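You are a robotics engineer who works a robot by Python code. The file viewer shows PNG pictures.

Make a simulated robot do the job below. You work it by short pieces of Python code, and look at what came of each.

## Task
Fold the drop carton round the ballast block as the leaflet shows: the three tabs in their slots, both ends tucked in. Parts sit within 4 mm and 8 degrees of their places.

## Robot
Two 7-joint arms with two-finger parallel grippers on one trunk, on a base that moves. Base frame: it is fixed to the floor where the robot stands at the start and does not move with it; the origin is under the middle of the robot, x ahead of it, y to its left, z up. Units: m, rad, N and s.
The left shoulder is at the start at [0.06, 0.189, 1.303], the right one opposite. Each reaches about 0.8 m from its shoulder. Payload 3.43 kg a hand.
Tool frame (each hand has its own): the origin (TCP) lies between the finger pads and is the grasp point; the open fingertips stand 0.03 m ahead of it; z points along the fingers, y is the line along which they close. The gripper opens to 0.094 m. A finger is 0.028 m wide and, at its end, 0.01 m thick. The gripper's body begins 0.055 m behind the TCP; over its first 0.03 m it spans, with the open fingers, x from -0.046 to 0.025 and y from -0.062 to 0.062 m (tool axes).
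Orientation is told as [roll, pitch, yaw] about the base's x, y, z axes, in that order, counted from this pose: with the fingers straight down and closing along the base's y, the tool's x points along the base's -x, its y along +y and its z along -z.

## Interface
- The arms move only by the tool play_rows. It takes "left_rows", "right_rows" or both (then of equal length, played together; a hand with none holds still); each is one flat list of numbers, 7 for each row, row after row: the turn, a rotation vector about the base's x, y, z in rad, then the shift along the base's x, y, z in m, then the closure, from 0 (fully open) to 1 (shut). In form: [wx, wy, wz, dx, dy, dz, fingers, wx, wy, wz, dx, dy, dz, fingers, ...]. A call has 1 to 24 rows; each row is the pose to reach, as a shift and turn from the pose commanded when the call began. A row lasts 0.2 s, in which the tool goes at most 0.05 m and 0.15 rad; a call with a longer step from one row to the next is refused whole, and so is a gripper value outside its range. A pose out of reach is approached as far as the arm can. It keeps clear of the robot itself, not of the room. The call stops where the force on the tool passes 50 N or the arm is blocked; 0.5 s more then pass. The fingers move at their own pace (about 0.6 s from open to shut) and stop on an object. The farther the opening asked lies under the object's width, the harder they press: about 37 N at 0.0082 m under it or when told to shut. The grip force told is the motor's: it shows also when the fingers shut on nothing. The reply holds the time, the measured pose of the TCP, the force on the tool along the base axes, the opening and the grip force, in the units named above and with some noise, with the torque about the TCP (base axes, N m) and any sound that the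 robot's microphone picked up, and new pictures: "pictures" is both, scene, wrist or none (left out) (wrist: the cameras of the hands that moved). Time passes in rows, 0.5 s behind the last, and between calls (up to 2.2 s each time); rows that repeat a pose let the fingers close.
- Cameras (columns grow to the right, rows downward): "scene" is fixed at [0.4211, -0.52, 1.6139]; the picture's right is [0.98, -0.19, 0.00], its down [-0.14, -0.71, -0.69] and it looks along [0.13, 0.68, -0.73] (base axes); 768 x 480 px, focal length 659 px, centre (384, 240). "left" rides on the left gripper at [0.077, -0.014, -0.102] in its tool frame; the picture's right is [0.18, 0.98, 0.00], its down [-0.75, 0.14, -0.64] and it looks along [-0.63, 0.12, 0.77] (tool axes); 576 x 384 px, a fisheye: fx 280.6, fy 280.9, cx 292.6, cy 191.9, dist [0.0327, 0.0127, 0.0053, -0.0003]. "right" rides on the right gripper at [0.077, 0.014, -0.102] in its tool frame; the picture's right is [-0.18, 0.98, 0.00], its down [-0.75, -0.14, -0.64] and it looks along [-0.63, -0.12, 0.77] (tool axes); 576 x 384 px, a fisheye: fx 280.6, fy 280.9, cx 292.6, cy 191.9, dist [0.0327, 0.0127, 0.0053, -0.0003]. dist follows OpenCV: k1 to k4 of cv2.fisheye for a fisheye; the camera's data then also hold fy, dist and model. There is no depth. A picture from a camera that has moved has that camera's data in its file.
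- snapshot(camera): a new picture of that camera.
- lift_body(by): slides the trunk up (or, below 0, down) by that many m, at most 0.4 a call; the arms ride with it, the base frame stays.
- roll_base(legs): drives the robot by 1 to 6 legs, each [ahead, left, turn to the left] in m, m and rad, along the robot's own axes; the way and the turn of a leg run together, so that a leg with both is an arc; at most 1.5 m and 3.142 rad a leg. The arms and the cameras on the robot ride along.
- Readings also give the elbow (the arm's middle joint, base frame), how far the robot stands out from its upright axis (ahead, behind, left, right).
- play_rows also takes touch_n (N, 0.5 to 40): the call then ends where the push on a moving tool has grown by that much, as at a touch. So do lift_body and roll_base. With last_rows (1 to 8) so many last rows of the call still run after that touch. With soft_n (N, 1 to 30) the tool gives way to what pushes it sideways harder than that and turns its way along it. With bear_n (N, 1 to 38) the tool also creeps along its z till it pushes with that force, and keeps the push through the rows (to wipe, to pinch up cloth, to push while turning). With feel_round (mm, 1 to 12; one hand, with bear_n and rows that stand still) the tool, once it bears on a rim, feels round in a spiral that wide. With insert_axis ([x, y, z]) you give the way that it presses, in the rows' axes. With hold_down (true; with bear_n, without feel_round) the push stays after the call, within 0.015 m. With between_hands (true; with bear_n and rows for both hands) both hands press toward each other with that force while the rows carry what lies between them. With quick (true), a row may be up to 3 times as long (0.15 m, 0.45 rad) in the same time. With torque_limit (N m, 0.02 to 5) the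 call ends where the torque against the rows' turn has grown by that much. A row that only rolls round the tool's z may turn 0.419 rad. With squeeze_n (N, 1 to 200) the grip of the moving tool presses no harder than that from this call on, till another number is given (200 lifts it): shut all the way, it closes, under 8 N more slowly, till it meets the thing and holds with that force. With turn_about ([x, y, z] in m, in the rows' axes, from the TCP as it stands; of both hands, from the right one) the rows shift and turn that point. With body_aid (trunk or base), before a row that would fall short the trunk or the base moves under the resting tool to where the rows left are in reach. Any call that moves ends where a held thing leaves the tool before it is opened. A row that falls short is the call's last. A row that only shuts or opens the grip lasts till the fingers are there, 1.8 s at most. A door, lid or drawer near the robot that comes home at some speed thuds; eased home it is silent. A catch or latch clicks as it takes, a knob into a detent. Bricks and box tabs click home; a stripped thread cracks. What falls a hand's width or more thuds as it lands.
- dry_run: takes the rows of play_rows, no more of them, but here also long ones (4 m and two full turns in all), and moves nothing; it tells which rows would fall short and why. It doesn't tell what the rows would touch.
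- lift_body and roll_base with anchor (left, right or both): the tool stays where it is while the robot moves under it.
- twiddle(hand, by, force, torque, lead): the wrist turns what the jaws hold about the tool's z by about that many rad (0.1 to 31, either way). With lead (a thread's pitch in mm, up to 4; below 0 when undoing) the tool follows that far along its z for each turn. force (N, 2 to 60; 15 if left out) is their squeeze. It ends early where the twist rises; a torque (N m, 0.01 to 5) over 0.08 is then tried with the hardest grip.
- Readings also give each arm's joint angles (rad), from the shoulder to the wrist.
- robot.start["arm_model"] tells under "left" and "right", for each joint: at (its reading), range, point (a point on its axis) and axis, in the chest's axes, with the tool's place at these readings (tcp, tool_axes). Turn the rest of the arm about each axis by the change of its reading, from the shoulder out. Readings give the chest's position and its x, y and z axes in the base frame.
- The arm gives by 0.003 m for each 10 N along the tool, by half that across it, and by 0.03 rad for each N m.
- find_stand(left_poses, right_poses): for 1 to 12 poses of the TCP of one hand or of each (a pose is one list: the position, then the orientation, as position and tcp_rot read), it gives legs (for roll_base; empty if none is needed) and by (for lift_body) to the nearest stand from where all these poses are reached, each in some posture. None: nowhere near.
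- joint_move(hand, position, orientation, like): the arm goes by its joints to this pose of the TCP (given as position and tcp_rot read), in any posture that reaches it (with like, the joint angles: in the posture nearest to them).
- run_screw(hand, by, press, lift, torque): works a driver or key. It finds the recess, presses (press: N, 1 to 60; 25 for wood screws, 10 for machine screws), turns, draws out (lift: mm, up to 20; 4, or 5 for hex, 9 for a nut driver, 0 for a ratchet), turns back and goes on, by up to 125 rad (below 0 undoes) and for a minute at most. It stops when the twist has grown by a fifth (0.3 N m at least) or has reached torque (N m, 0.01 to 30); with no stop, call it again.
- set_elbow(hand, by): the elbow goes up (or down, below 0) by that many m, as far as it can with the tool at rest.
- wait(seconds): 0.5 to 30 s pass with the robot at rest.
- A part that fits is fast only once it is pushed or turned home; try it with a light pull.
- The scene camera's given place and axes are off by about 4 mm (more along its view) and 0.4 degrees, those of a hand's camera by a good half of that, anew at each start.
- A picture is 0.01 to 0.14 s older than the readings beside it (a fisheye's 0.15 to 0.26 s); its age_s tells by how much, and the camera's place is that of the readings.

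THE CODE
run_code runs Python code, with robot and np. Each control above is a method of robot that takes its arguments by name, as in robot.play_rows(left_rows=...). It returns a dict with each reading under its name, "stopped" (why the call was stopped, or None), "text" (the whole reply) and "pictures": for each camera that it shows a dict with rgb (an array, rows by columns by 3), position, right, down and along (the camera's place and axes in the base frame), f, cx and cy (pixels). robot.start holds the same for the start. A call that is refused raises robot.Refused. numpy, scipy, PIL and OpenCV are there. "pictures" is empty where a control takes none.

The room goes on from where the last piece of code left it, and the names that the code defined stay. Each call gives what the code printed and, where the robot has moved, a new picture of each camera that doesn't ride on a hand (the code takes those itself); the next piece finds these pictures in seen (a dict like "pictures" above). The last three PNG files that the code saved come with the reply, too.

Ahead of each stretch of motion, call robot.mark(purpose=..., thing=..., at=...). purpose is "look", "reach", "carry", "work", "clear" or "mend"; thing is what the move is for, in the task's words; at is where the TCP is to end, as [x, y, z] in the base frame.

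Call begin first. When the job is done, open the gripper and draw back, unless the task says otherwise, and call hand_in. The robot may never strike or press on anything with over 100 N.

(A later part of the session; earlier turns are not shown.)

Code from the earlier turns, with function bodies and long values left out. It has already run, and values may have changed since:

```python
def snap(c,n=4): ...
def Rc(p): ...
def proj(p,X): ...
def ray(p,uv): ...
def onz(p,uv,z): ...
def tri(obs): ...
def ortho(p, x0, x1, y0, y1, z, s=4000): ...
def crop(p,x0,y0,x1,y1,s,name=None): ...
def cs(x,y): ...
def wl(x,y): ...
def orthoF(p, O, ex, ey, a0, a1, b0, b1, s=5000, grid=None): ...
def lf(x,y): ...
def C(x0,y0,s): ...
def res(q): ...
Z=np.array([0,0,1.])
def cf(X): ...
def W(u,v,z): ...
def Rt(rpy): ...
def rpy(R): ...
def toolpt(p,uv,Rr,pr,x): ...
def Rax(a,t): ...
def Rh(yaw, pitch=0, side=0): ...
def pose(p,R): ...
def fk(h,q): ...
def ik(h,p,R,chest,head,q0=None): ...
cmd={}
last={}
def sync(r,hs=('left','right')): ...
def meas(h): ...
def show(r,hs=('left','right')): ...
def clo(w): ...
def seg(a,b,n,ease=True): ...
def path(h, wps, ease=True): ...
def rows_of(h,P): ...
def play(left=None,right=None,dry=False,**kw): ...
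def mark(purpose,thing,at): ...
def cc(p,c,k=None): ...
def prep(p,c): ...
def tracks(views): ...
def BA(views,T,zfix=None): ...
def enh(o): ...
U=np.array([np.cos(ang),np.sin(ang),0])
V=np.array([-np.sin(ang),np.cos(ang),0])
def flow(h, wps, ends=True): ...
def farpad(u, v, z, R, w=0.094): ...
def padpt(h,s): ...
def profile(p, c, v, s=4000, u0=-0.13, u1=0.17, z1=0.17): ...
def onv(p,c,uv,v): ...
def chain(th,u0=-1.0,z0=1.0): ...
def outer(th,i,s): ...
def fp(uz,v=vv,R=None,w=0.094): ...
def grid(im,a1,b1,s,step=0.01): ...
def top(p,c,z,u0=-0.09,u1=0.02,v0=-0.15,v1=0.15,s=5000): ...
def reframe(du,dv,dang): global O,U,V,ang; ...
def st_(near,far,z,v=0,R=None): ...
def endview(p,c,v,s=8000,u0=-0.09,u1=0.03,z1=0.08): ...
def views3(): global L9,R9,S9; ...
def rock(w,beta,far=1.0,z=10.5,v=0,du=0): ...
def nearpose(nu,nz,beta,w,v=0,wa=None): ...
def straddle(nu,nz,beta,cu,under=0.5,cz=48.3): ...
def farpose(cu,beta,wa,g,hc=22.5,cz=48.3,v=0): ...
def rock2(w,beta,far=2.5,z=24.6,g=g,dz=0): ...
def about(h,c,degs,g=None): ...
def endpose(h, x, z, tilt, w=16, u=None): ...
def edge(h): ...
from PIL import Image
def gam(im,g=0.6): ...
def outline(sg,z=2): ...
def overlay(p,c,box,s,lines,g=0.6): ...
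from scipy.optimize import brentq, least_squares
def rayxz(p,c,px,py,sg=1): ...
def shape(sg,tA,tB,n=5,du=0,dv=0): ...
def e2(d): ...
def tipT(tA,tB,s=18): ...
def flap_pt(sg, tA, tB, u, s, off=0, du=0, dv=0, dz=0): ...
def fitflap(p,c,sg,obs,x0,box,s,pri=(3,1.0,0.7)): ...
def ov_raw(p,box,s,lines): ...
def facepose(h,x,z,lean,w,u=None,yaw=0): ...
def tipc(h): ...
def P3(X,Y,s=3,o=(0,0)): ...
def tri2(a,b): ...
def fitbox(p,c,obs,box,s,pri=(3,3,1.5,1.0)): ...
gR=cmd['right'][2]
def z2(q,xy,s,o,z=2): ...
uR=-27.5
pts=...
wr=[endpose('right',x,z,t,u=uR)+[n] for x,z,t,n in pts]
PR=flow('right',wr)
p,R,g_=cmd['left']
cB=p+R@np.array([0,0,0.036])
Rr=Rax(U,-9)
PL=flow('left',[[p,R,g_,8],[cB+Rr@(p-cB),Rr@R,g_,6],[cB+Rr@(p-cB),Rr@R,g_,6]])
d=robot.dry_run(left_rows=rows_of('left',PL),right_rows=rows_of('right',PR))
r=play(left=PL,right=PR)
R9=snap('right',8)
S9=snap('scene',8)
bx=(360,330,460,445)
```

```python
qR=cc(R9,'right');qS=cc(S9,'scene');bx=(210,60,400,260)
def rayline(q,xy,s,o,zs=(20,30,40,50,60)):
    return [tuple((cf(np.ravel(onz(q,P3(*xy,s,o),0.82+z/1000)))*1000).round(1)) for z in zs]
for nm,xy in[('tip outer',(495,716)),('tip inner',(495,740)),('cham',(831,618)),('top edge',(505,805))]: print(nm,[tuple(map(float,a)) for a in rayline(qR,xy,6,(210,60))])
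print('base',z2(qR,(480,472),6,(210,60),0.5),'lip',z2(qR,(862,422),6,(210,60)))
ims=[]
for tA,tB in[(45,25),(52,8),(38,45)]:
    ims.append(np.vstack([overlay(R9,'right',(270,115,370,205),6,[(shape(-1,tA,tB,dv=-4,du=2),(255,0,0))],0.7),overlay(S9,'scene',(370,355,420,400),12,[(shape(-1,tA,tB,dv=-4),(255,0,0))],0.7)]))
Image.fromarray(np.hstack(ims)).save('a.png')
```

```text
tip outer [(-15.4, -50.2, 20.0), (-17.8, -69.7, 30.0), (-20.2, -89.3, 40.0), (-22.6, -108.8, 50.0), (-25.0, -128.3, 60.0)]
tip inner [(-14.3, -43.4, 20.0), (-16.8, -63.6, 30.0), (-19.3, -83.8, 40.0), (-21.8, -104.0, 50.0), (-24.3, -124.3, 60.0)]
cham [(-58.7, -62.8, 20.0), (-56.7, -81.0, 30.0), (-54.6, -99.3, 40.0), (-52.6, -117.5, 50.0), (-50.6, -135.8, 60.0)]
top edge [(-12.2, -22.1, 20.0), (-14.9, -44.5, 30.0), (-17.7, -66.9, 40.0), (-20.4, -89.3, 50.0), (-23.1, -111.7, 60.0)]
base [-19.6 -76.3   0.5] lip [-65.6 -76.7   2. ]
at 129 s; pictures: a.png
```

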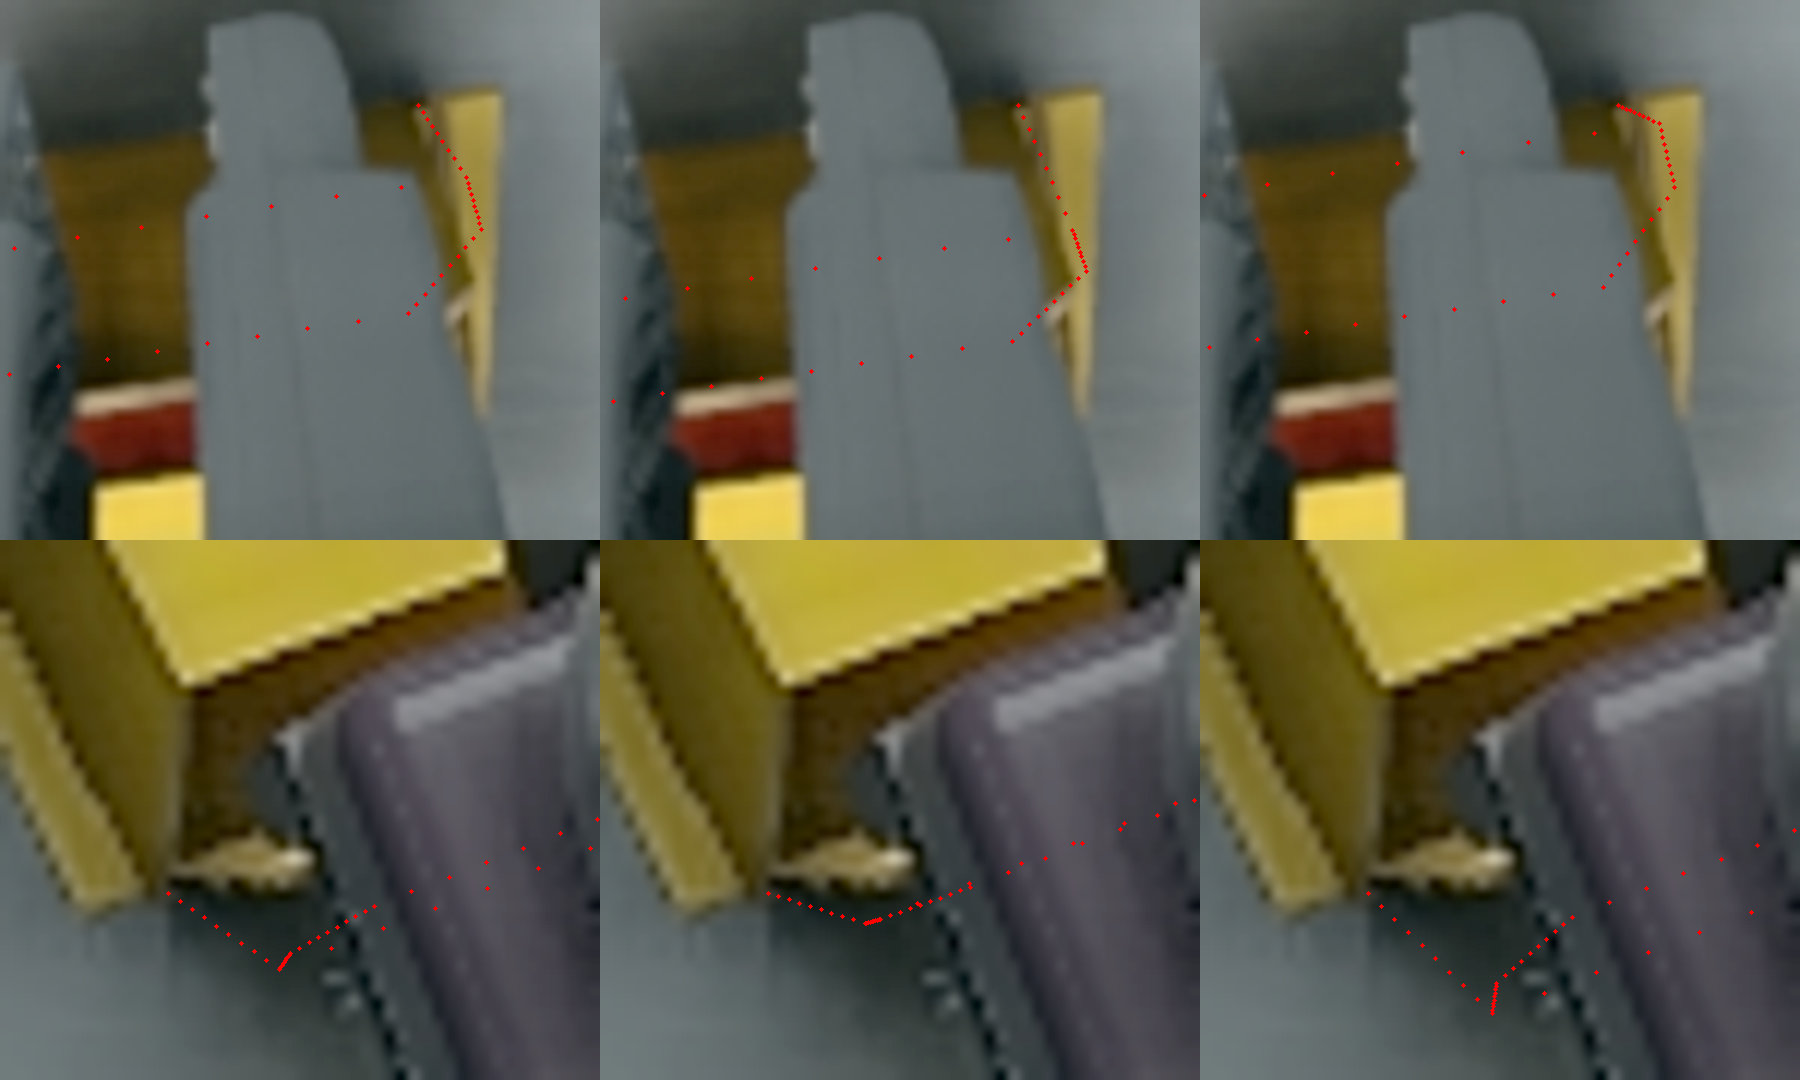

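```python
pts=[(94,44,32,16,2),(87.5,46,36,16,2),(87.5,46,36,16,9),(90,46,38,68,3),(101,40,45,68,4)]
wr=[endpose('right',x,z,t,w=w,u=uR)+[n] for x,z,t,w,n in pts]
for w_ in wr[:3]: w_[2]=gR
PR=flow('right',wr)
d=robot.dry_run(right_rows=rows_of('right',PR));print(d['text'][:300])
mark('work','right end flap',PR[-1][0])
r=play(right=PR)
print(tipc('left'),'|',edge('right'))
R9=snap('right',8);S9=snap('scene',8)
gam(crop(R9,180,40,420,260,5),0.7).save('c.png')
bx=(360,330,460,445)
gam(crop(S9,*bx,9),0.7).save('a.png')
```

```text
max step 0.0054 0.057 rows 20
every row is in reach
t 133.1 stopped: None
  > right joints allow a turn about the tool's z of: [2.967, -2.967]
  > stops so far: 1, the hardest at 53 N
  left uvz mm [-28.6 107.1  40.2] err [ 0.2 -1.9  0.3] [ 0.7 -0.  -0.1] F [-0.6 -0.6  0.9] M [ 0.02 -0.1  -0.02] w 0.0011 gf 23.8
  right uvz mm [ -26.5 -132.6   52. ] err [ 1.  -0.5  0.7] [-0.  -0.1  0.3] F [-0.  -0.6 -0.9] M [0.02 0.01 0.  ] w 0.0682 gf 0.0
tips u -28.6 x 110.1 z 10.3 lean -5.7 | u -26.6 x 101.5 z 40.7 tilt 45.0
at 133 s; pictures: scene, c.png, a.png
```

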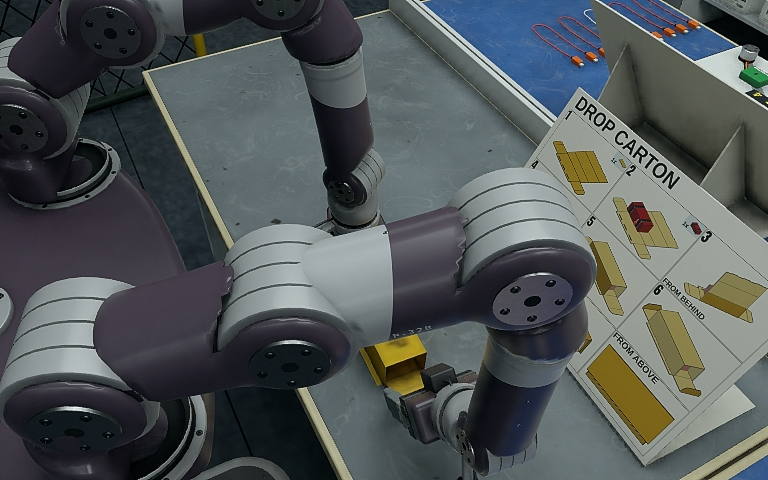

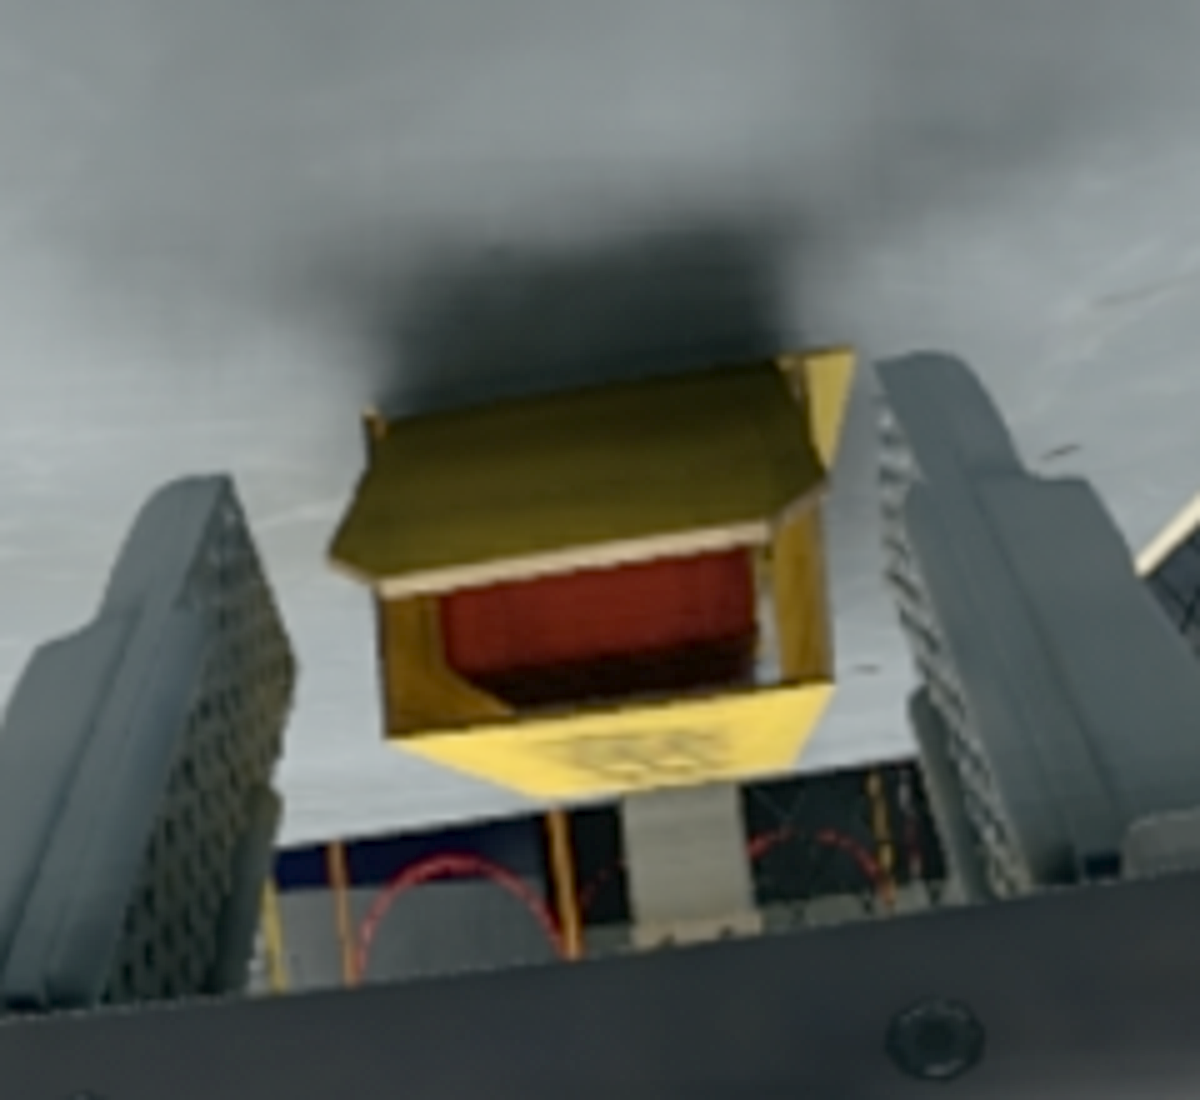

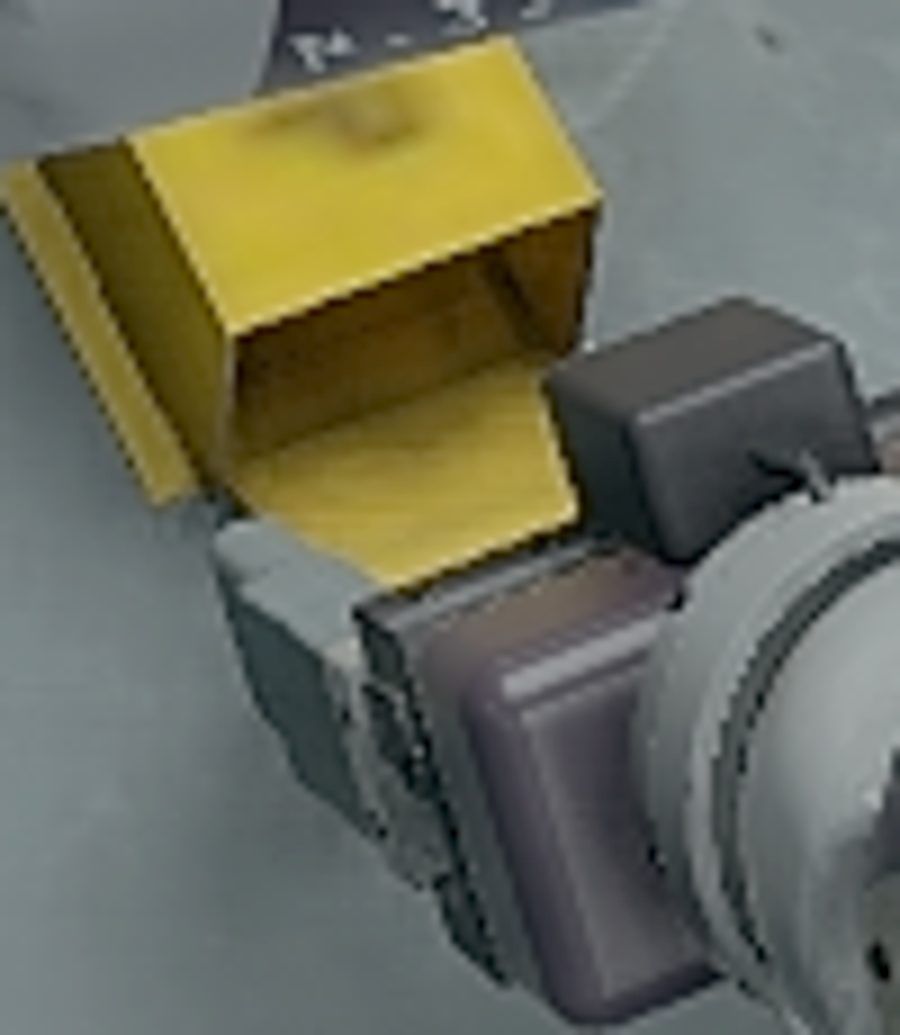

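```python
bx=(180,40,420,260)
obs=[((-20,61,1),(768,522)),((20,61,1),(380,581)),((-20,61,-1),(770,541)),((20,61,-1),(384,600)),((-28.25,51,1),(828,474)),((28.25,51,1),(329,553)),((-28.25,0,1),(776,361)),((28.25,0,1),(385,422))]
x=fitflap(R9,'right',-1,obs,[36,0],bx,5,pri=(3,5,1.5))
fitbox(R9,'right',{'FR':(833,683),'BR':(386,741),'lipR':(855,348),'FL':(795,762),'BL':(532,797)},bx,5,pri=(3,6,1.5,1))
p,R=meas('right');w=last['right_width']
fing=[tuple(cf(p+R@np.array([xx,s*w/2,z]))*1000) for s in(1,-1) for xx,z in[(-0.014,0.03),(-0.007,0.03),(0,0.03),(0.007,0.03),(0.014,0.03),(-0.014,0.025),(-0.014,0.02),(-0.014,0.01),(0.014,0.02)]]
Image.fromarray(overlay(R9,'right',bx,5,[([(a,b,c+x[4]) for a,b,c in shape(-1,x[0],x[1],du=x[2],dv=x[3])],(0,0,255)),(fing,(0,255,0))],0.7)).save('c.png')
print(tipT(x[0],x[1],0)+[-x[3],x[4]],tipT(x[0],x[1],8)+[-x[3],x[4]],tipT(x[0],x[1])+[-x[3],x[4]])
qS=cc(S9,'scene')
print('scene FR',z2(qS,(230,335),9,(360,330),47),'BR',z2(qS,(602,197),9,(360,330),46),'lip',z2(qS,(155,503),9,(360,330)))
```

```text
tA,tB,du,dv,dz [34.4  3.8  3.1  0.8 -2.4] +- [0.8 2.5 0.1 0.7 0.4] res [-0.7 -0.1  0.8  0.5 -0.7 -0.6  1.  -0.2  1.  -0.2 -2.1  0.8  0.5 -0.6
  0.8  0.7  1.   0.2 -1.6]
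du dv dz dang [ 2.8 -3.5 -2.2 -0.1] res [ 0.7 -1.3 -2.  -0.8  1.1  2.1 -1.   0.9  1.7  0.   0.9 -0.6 -1.5 -0.1]
[105.70899395  22.84064374] [111.99280366  27.7917785 ] [119.84756581  33.98069695]
scene FR [-56.5 -77.6  47. ] BR [  4.6 -77.3  46. ] lip [-67.3 -74.    2. ]
at 133 s; pictures: c.png
```

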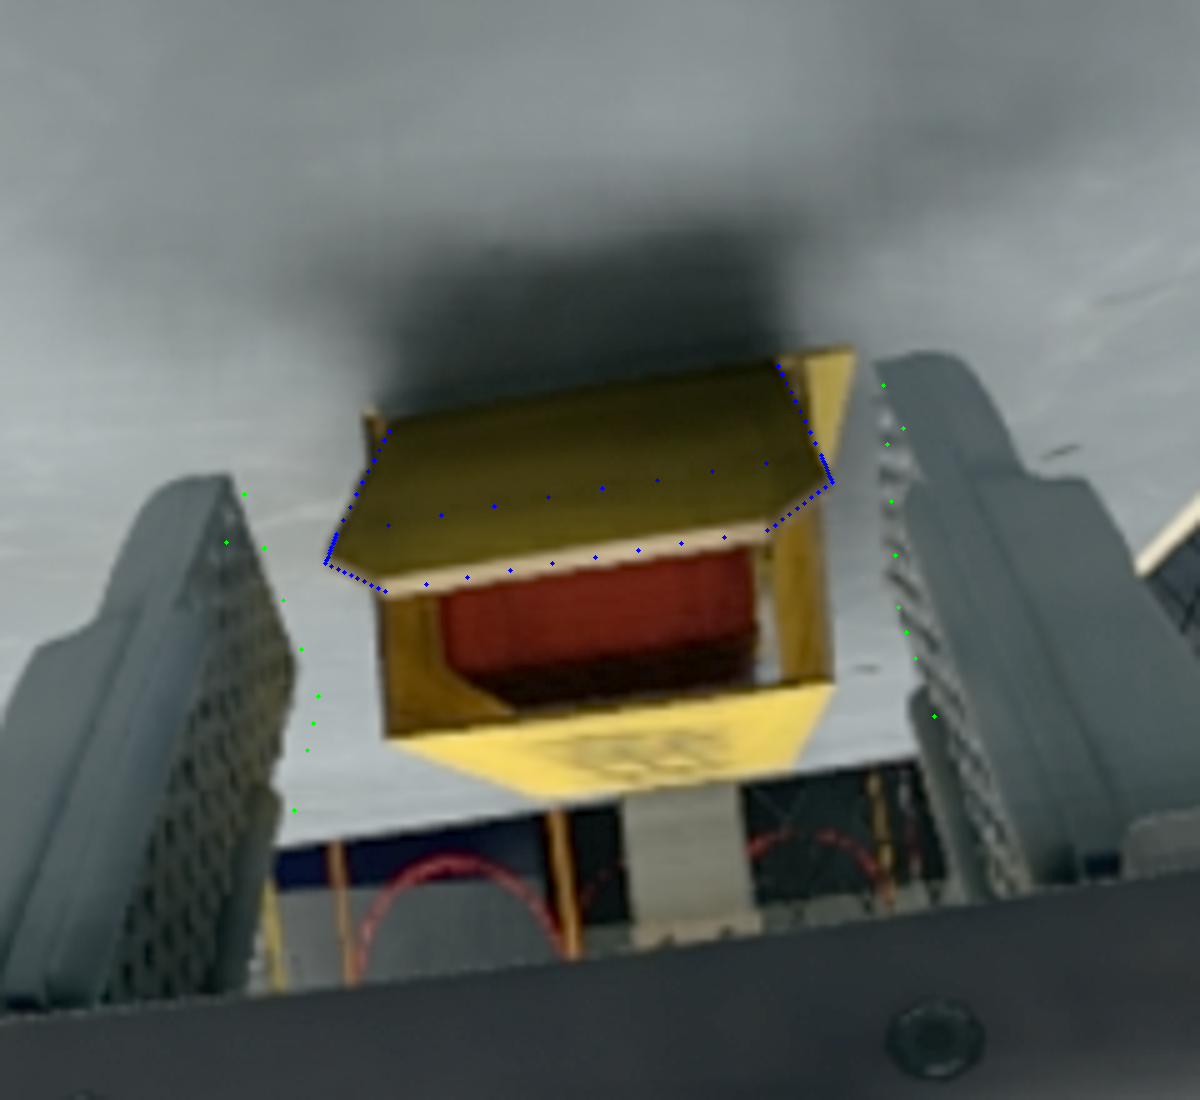

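```python
sync(last,['right']);uR=-27.5
A_=np.array([74.3,1.]);B=A_+43*e2(35);C=B+1.0*e2(42)+7.5*e2(132);print(B,C)
wr=[endpose('right',C[0],C[1],48,w=62,u=uR)+[4]]
PR=flow('right',wr);PR+=[[PR[-1][0],PR[-1][1],clo(0.044)]]*3
mark('reach','right tongue',PR[-1][0])
r=play(right=PR,squeeze_n=20)
print(tipc('left'),'|',edge('right'),r['left_mean force'],r['right_mean force'])
R9=snap('right',8);S9=snap('scene',8)
gam(crop(R9,180,40,420,260,5),0.7).save('c.png')
```

```text
[109.5235379   25.66378676] [105.24820318  31.90650356]
max step 0.0028 0.013 rows 4
t 135.0 stopped: None
  > right joints allow a turn about the tool's z of: [2.967, -2.967]
  > stops so far: 1, the hardest at 53 N
  left uvz mm [-28.6 107.   40.1] err [ 0.2 -2.   0.2] [ 0.6 -0.1  0.1] F [ 0.4 -0.1  1. ] M [-0.02 -0.07  0.03] w 0.0011 gf 22.9
  right uvz mm [ -28.3 -137.7   40.3] err [-0.8 -0.8 -1.3] [-0.   0.1 -0. ] F [0.1 0.6 0.1] M [ 0.01 -0.05  0.  ] w 0.0553 gf 17.6
tips u -28.6 x 109.9 z 10.2 lean -5.6 | u -28.3 x 106.0 z 30.6 tilt 48.0 [-0.06, -0.07, 0.62] [0.04, 0.62, 0.11]
at 135 s; pictures: scene, c.png
```

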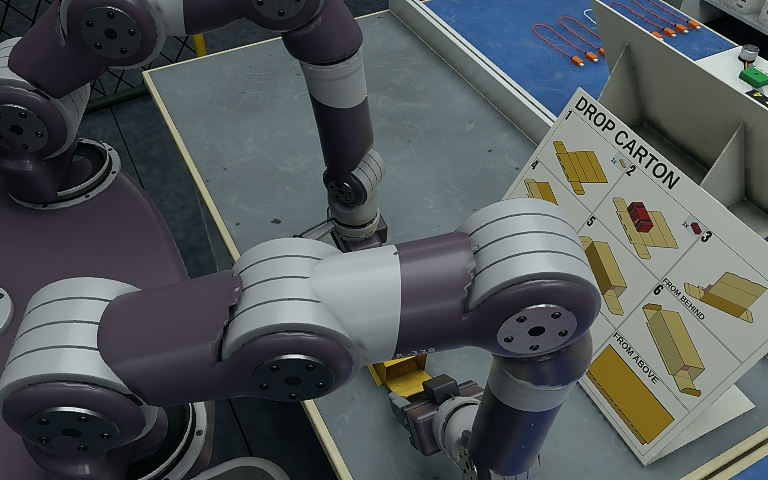

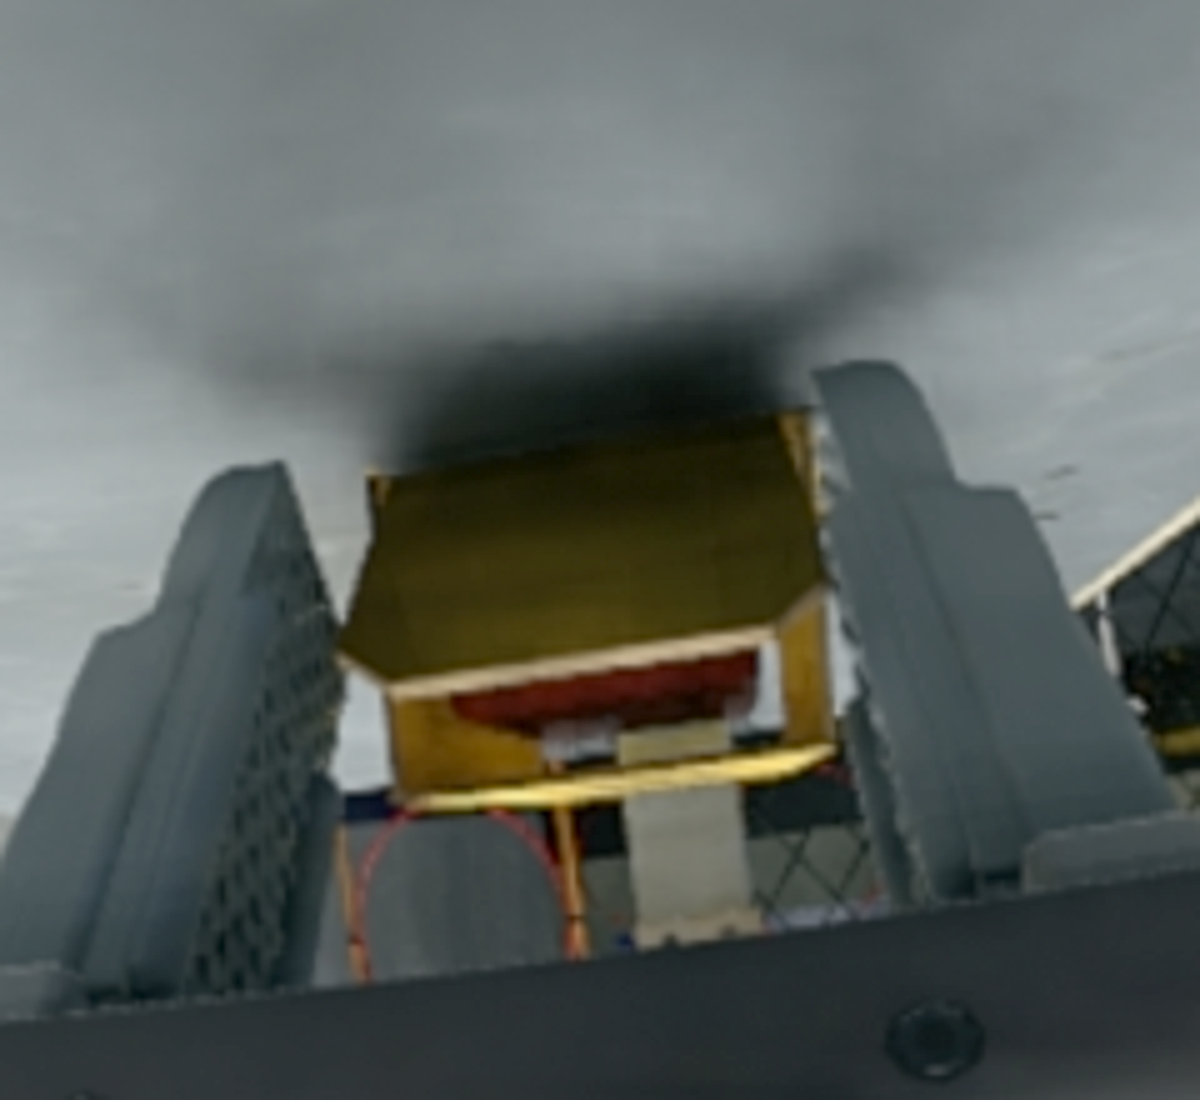

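```python
sync(last,['right']);gP=cmd['right'][2];uR=-28.0
wr=[]
for t,n in zip([0.1,0.3,0.5,0.7,0.9,1.0,1.0],[2,2,2,2,2,2,4]):
    tA=35.5+(6-35.5)*t;lean=48+(-19-48)*t
    C=A_+43*e2(tA)+0.6*e2(90-lean)-5.6*e2(-lean)
    w_=endpose('right',C[0],C[1],lean,u=uR);w_[2]=gP;wr.append(w_+[n])
print(C)
PR=flow('right',wr)
d=robot.dry_run(right_rows=rows_of('right',PR));print(d['text'][:300])
mark('work','right tongue',PR[-1][0])
r=play(right=PR)
print(tipc('left'),'|',edge('right'),r['left_mean force'],r['right_mean force'])
R9=snap('right',8);S9=snap('scene',8)
Image.fromarray(overlay(R9,'right',(180,60,420,280),5,[(shape(-1,6,98,du=2,dv=-3.3),(0,0,255))],0.7)).save('c.png')
bx=(360,330,460,445)
gam(crop(S9,*bx,9),0.7).save('a.png')
```

```text
[111.57419658   4.2388534 ]
max step 0.0037 0.127 rows 16
every row is in reach
t 138.3 stopped: None
  > right joints allow a turn about the tool's z of: [3.665, -2.793]
  > stops so far: 1, the hardest at 53 N
  left uvz mm [-29.1 107.3  39.4] err [-0.3 -1.6 -0.5] [ 0.3 -0.2  0.1] F [-0.   1.6  0.7] M [0.06 0.04 0.06] w 0.0011 gf 23.3
  right uvz mm [ -28.9 -113.1   39.4] err [-0.9  1.9  2.2] [-0.5 -0.1 -0.4] F [ 0.8 -3.8  2.6] M [-0.05 -0.07 -0.19] w 0.055 gf 18.2
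tips u -29.0 x 110.1 z 9.5 lean -5.3 | u -28.8 x 109.9 z 6.4 tilt -19.5 [-0.89, 1.17, 0.41] [2.0, -3.36, 2.74]
at 138 s; pictures: scene, c.png, a.png
```

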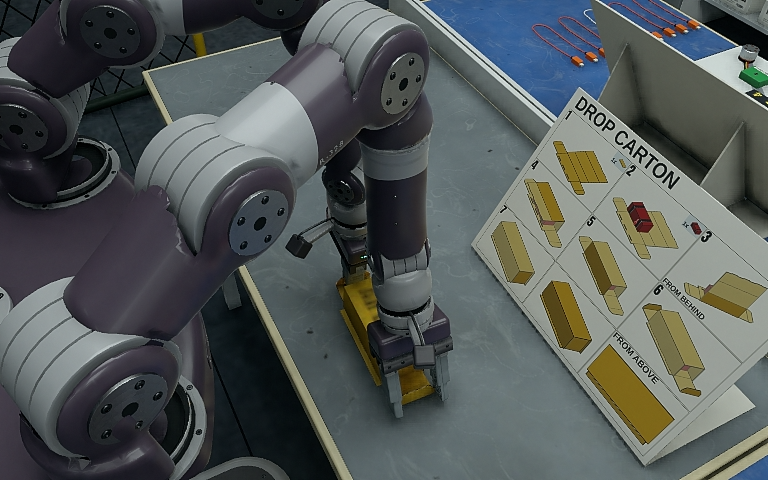

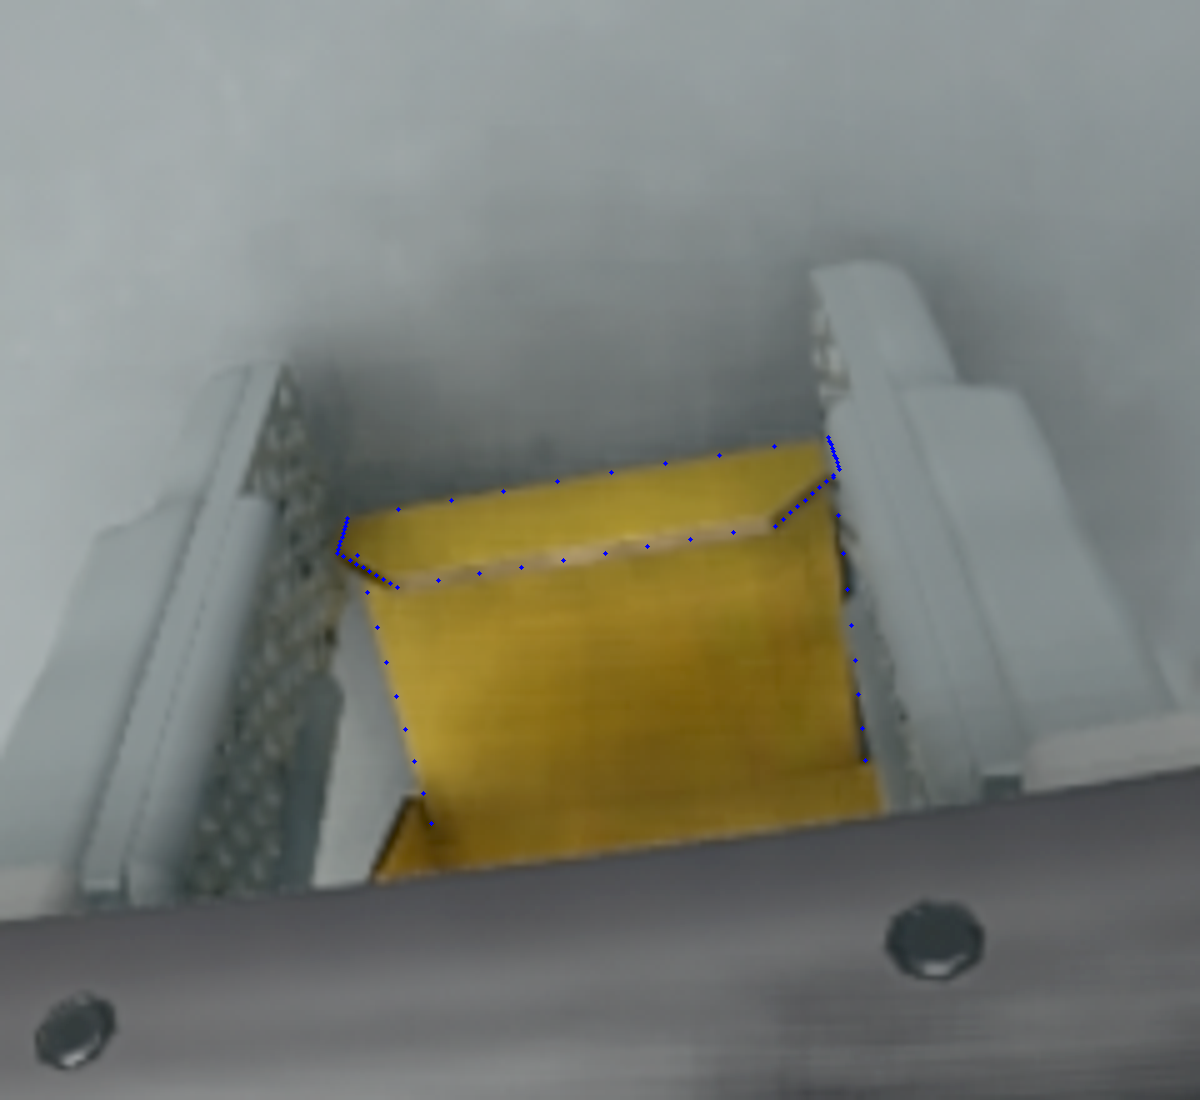

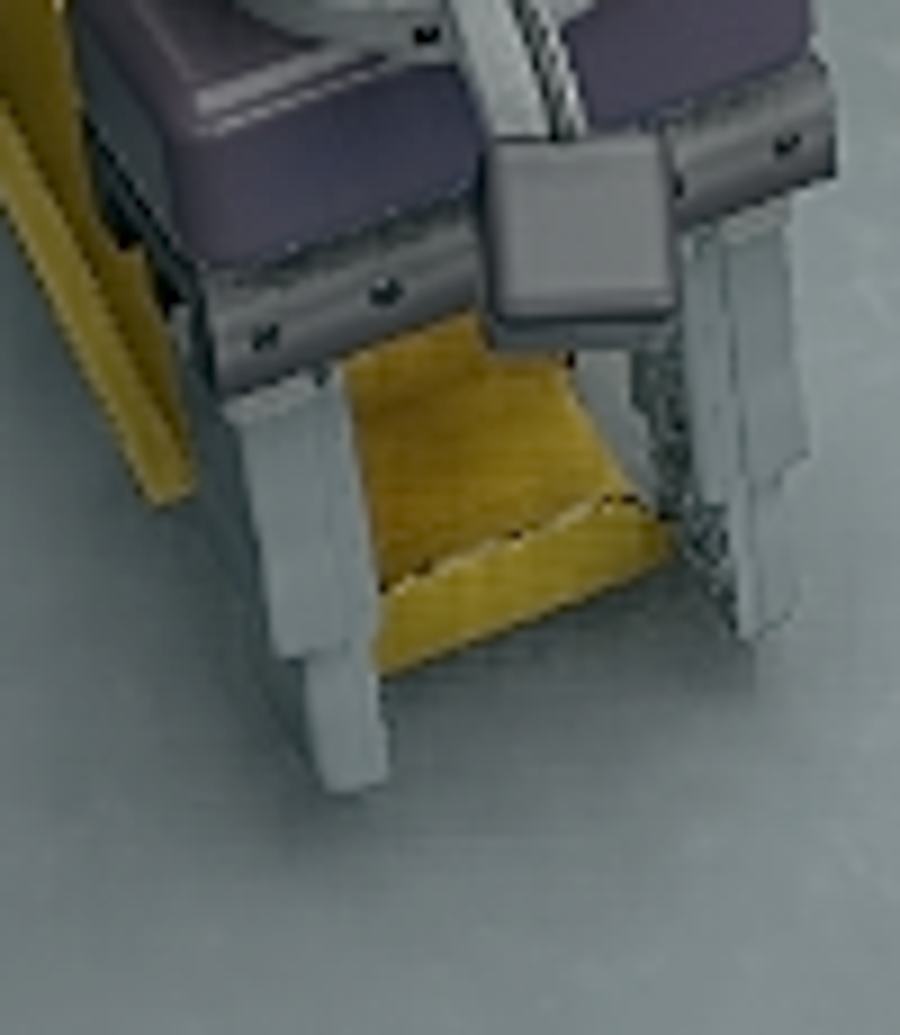

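```python
reframe(0,-0.0035,0)
sync(last);print(tipc('left'),'|',edge('right'))
uL=-29.0;uR=-28.0
p,R,_=cmd['left']
PL=flow('left',[[p+Z*0.003,R,clo(0.028),2],facepose('left',111,47,-2,30,uL,-8)+[4],facepose('left',131,52,0,20,uL,-52)+[7],endpose('left',121,33,0,16,uL)+[7]])
p,R,_=cmd['right']
PR=flow('right',[[p+Z*0.001,R,clo(0.070),3],endpose('right',119,18,-9,68,uR)+[5],endpose('right',123,28,-2,30,uR)+[5],endpose('right',120,31,0,16,uR)+[7]])
d=robot.dry_run(left_rows=rows_of('left',PL),right_rows=rows_of('right',PR));print(d['text'][:300])
mark('reach','both end flaps',PR[-1][0])
r=play(left=PL,right=PR,squeeze_n=200)
print(edge('left'),'|',edge('right'))
L9=snap('left',8);R9=snap('right',8);S9=snap('scene',8)
Image.fromarray(np.hstack([gam(crop(L9,200,100,380,270,5),0.7),gam(crop(R9,200,100,380,270,5),0.7)])).save('c.png')
bx=(320,230,460,440)
gam(crop(S9,*bx,6),0.7).save('a.png')
```

```text
tips u -29.0 x 113.6 z 9.5 lean -5.3 | u -28.8 x 106.4 z 6.4 tilt -19.5
max step 0.0113 0.129 rows 20
max step 0.0054 0.048 rows 20
every row is in reach
t 144.2 stopped: None
  > left joints allow a turn about the tool's z of: [1.745, -4.363]
  > right joints allow a turn about the tool's z of: [3.142, -4.363]
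  > stops so far: 1, the hardest at 53 N
  left uvz mm [-28.9 135.1  64.5] err [0.1 0.1 1.5] [-0.1 -0.   0.2] F [-1.2 -0.6 -0.3] M [ 0.02 -0.02 -0.02] w 0.0168 gf 0.2
  right uvz mm [ -25.9 -135.5   59.3] err [ 2.1 -1.5 -1.7] [ 0.4 -0.5  0.6] F [-0.8  0.5  0.5] M [ 0.    0.01 -0.01] w 0.0166 gf 0.0
u -28.9 x 121.0 z 34.5 tilt 0.1 | u -25.8 x 121.3 z 29.4 tilt 0.4
at 144 s; pictures: scene, c.png, a.png
```

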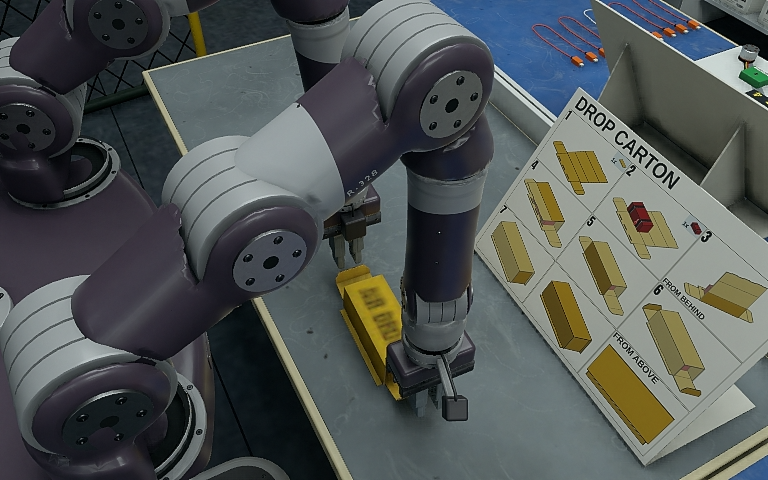

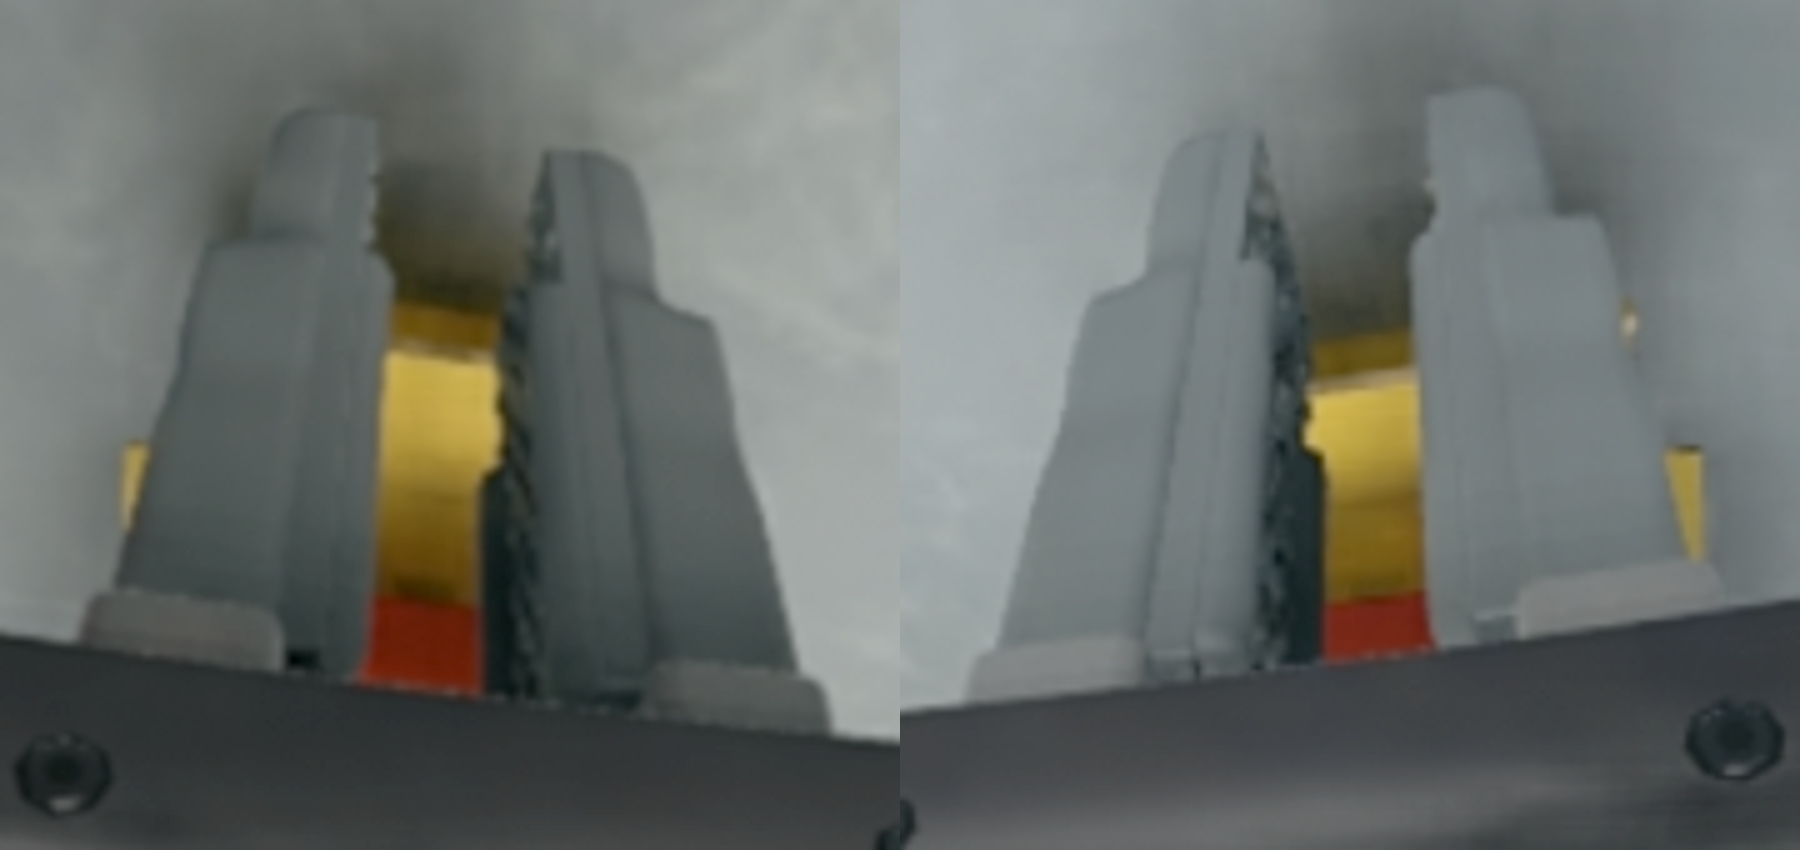

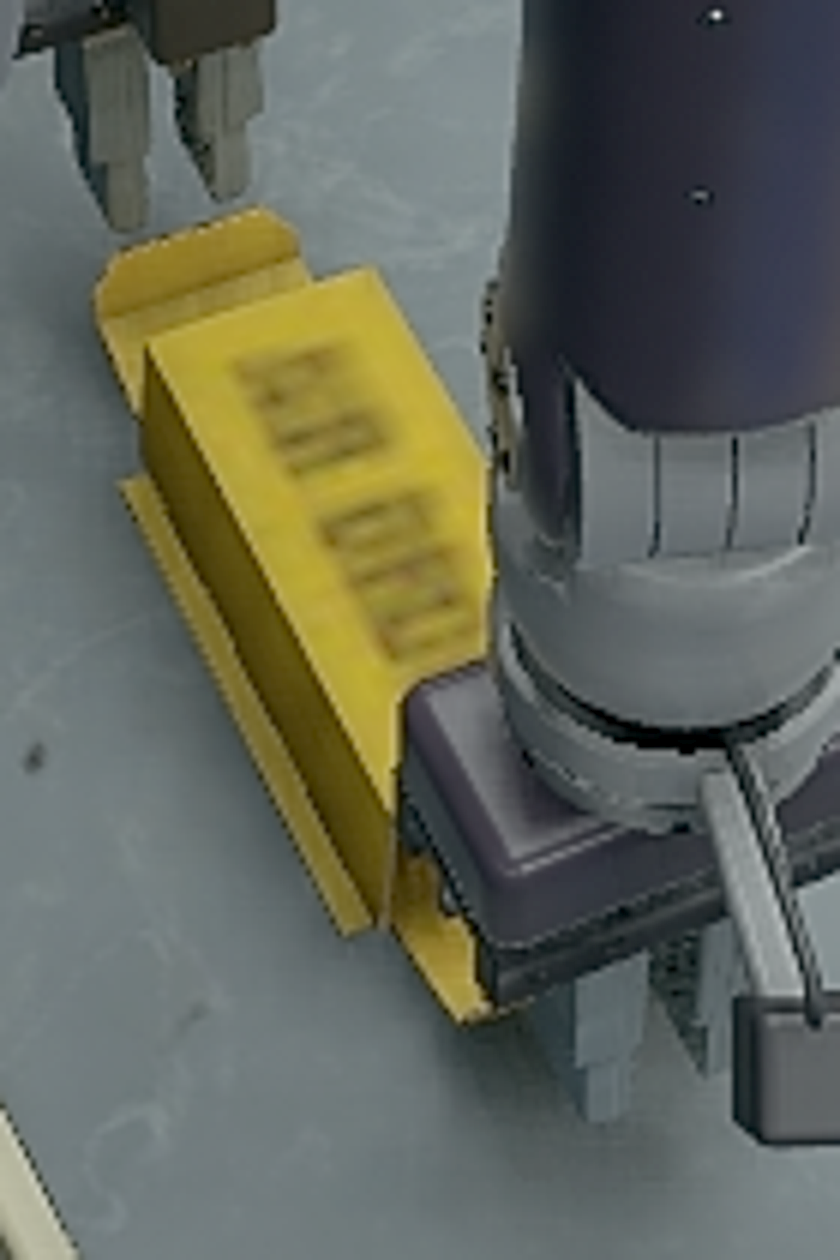

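```python
qL=cc(L9,'left');qR=cc(R9,'right');qS=cc(S9,'scene');o=(200,100)
print('lip L',z2(qL,(125,443),5,o),'lip R',z2(qR,(800,448),5,o),'scene lips',z2(qS,(120,484),6,(320,230)),z2(qS,(345,937),6,(320,230)),'top',z2(qS,(148,345),6,(320,230),47),z2(qS,(373,266),6,(320,230),46))
def solve2(q,sg,pB,pT,dv):
    def hit(xy):
        a=z2(q,xy,5,o,10);b=z2(q,xy,5,o,30);return np.array([sg*(a[1]-dv),10.]),np.array([sg*(b[1]-dv),30.])
    def dist(P,l):
        d=l[1]-l[0];d=d/np.linalg.norm(d);v=P-l[0];return d[0]*v[1]-d[1]*v[0]
    lB,lT=hit(pB),hit(pT)
    f=least_squares(lambda x:[dist(tipT(x[0],x[1],0)+e2(x[0]+x[1]-90),lB),dist(tipT(x[0],x[1],18),lT)],[18,55]);return f.x.round(1),tipT(*f.x,0).round(1),tipT(*f.x).round(1)
dvL=z2(qL,(125,443),5,o)[1]-70;dvR=z2(qR,(800,448),5,o)[1]+70
print('L',dvL,solve2(qL,1,(445,305),(440,348),dvL));print('R',dvR,solve2(qR,-1,(460,337),(460,380),dvR))
obs=[((-28.25,43,-1),(100,320)),((28.25,43,-1),(300,255)),((-20,61,0),(120,255)),((20,61,0),(262,205))]
x=fitflap(S9,'scene',1,obs,[18,55],(320,230),6,pri=(2,0.5,0.3))
bx=(325,250,385,310);bx2=(370,360,430,420)
Image.fromarray(np.hstack([overlay(S9,'scene',bx,12,[(shape(1,x[0],x[1],du=x[2]),(255,0,0))]),overlay(S9,'scene',bx2,12,[(shape(-1,16,55,du=1),(255,0,0))])])).save('a.png')
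```

```text
lip L [-68.5  72.5   2. ] lip R [-65.  -73.4   2. ] scene lips [-67.8  70.6   2. ] [-67.1 -71.    2. ] top [-56.6  74.5  47. ] [ 4.2 76.5 46. ]
L 2.5 (array([19.9, 50.1]), array([111.4,  15.6]), array([117.6,  32.6]))
R -3.4000000000000057 (array([25.5, 41.8]), array([109.8,  19.5]), array([116.8,  36.1]))
tA,tB,du,dv,dz [18.8 53.8  0.4  0.   0. ] +- [3.1 4.2 0.7 0.5 0.3] res [-0.4  0.3  0.7 -0.4 -0.7 -0.2  0.3  0.5  0.2  0.   0. ]
at 144 s; pictures: a.png
```

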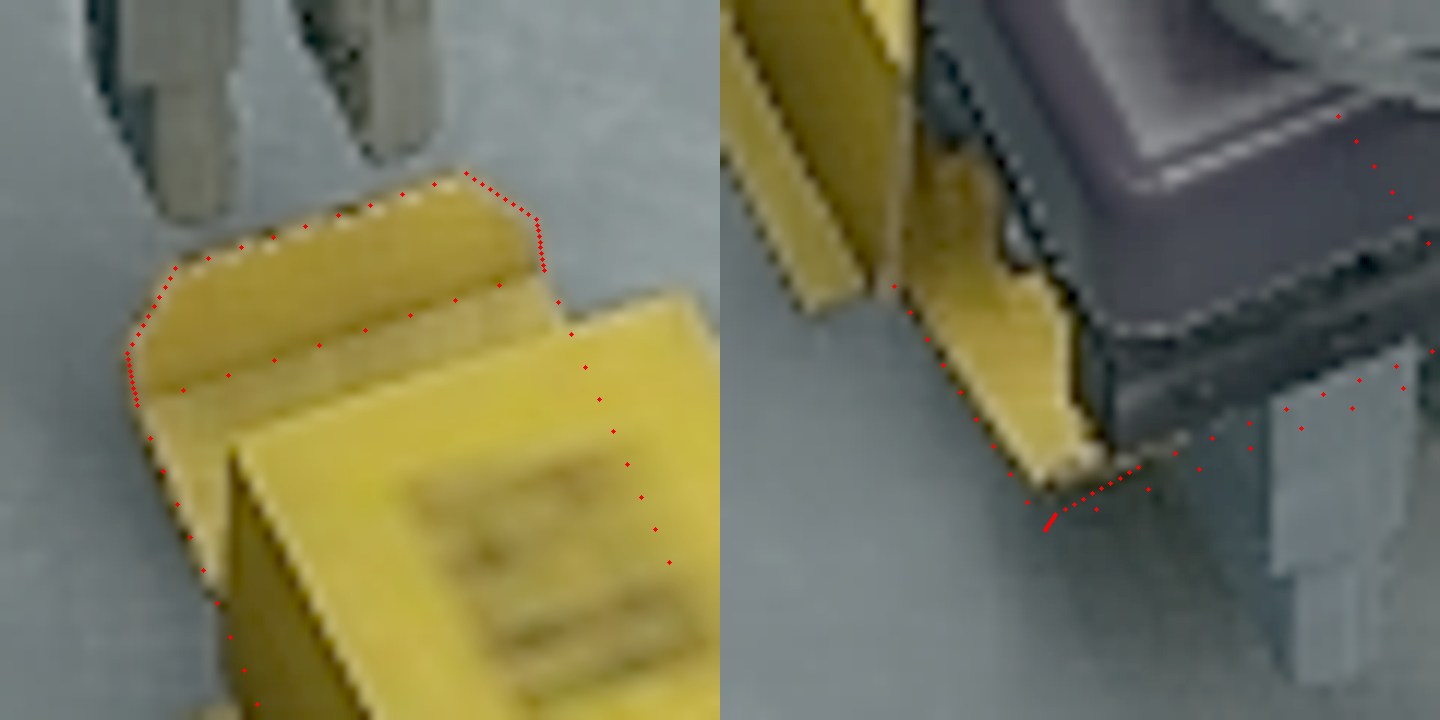

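```python
sync(last)
def swing(tA,tB,s0=8.0,dz=0):
    ph=tA+tB;sc=s0+2-2*np.radians(ph-90)
    return tipT(tA,0,0)+sc*e2(ph)+3*e2(ph-90)-[2,2-dz]
gL=cmd['left'][2];gR=cmd['right'][2];uL=-29.0;uR=-28.0
def mk(h,pts):
    out=[]
    for q,t,n in pts:
        w_=endpose(h,q[0],q[1],t,u=uL if h=='left' else uR);w_[2]=gL if h=='left' else gR;out.append(w_+[n]);print(h,np.round(q,1),end=' ')
    return flow(h,out)
def stage2(a0):
    q0=swing(a0,90-a0)
    return [([120,q0[1]],0,3),(q0,0,3),(swing(a0+2,95),-1,2),(swing(a0+8,114),-2,2),(swing(42,119,dz=-0.3),-4,3),(swing(54,119,dz=-0.5),-4,3)]
PL=mk('left',stage2(20.5));PR=mk('right',stage2(24))
d=robot.dry_run(left_rows=rows_of('left',PL),right_rows=rows_of('right',PR));print(d['text'][:300])
mark('work','both end flaps',PR[-1][0])
r=play(left=PL,right=PR)
print(edge('left'),'|',edge('right'))
L9=snap('left',8);R9=snap('right',8);S9=snap('scene',8)
Image.fromarray(np.hstack([overlay(L9,'left',(200,100,380,270),5,[(shape(1,54,119),(0,0,255))],0.7),overlay(R9,'right',(200,100,380,270),5,[(shape(-1,54,119,du=2.5,dv=-2.5),(0,0,255))],0.7)])).save('c.png')
bx=(320,230,460,440)
gam(crop(S9,*bx,6),0.7).save('a.png')
```

```text
left [120.   24.1] left [112.3  24.1] left [107.2  24.9] left [102.1  26.9] left [94.8 32.8] left [87.6 37.1] max step 0.005 0.015 rows 16
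right [120.   26.5] right [111.3  26.5] right [105.6  27. ] right [100.5  28.8] right [94.8 32.8] right [87.6 37.1] max step 0.0034 0.015 rows 16
every row is in reach
t 147.9 stopped: None
  > left joints allow a turn about the tool's z of: [2.094, -4.014]
  > right joints allow a turn about the tool's z of: [3.665, -2.443]
  > stops so far: 1, the hardest at 53 N
  left uvz mm [-29.   99.2  66.2] err [ 0.  -0.3 -1.8] [ 0.2 -0.2  0. ] F [ 0.6 -0.  -0.4] M [0.04 0.02 0.  ] w 0.0168 gf 0.2
  right uvz mm [ -28.3 -100.2   68.2] err [-0.3 -0.8  0.2] [ 0.2 -0.1  0.2] F [ 0.1 -0.   0.3] M [-0.01  0.01 -0.01] w 0.0166 gf 0.1
u -28.9 x 87.4 z 35.2 tilt -4.2 | u -28.3 x 88.3 z 37.3 tilt -3.8
at 148 s; pictures: scene, c.png, a.png
```

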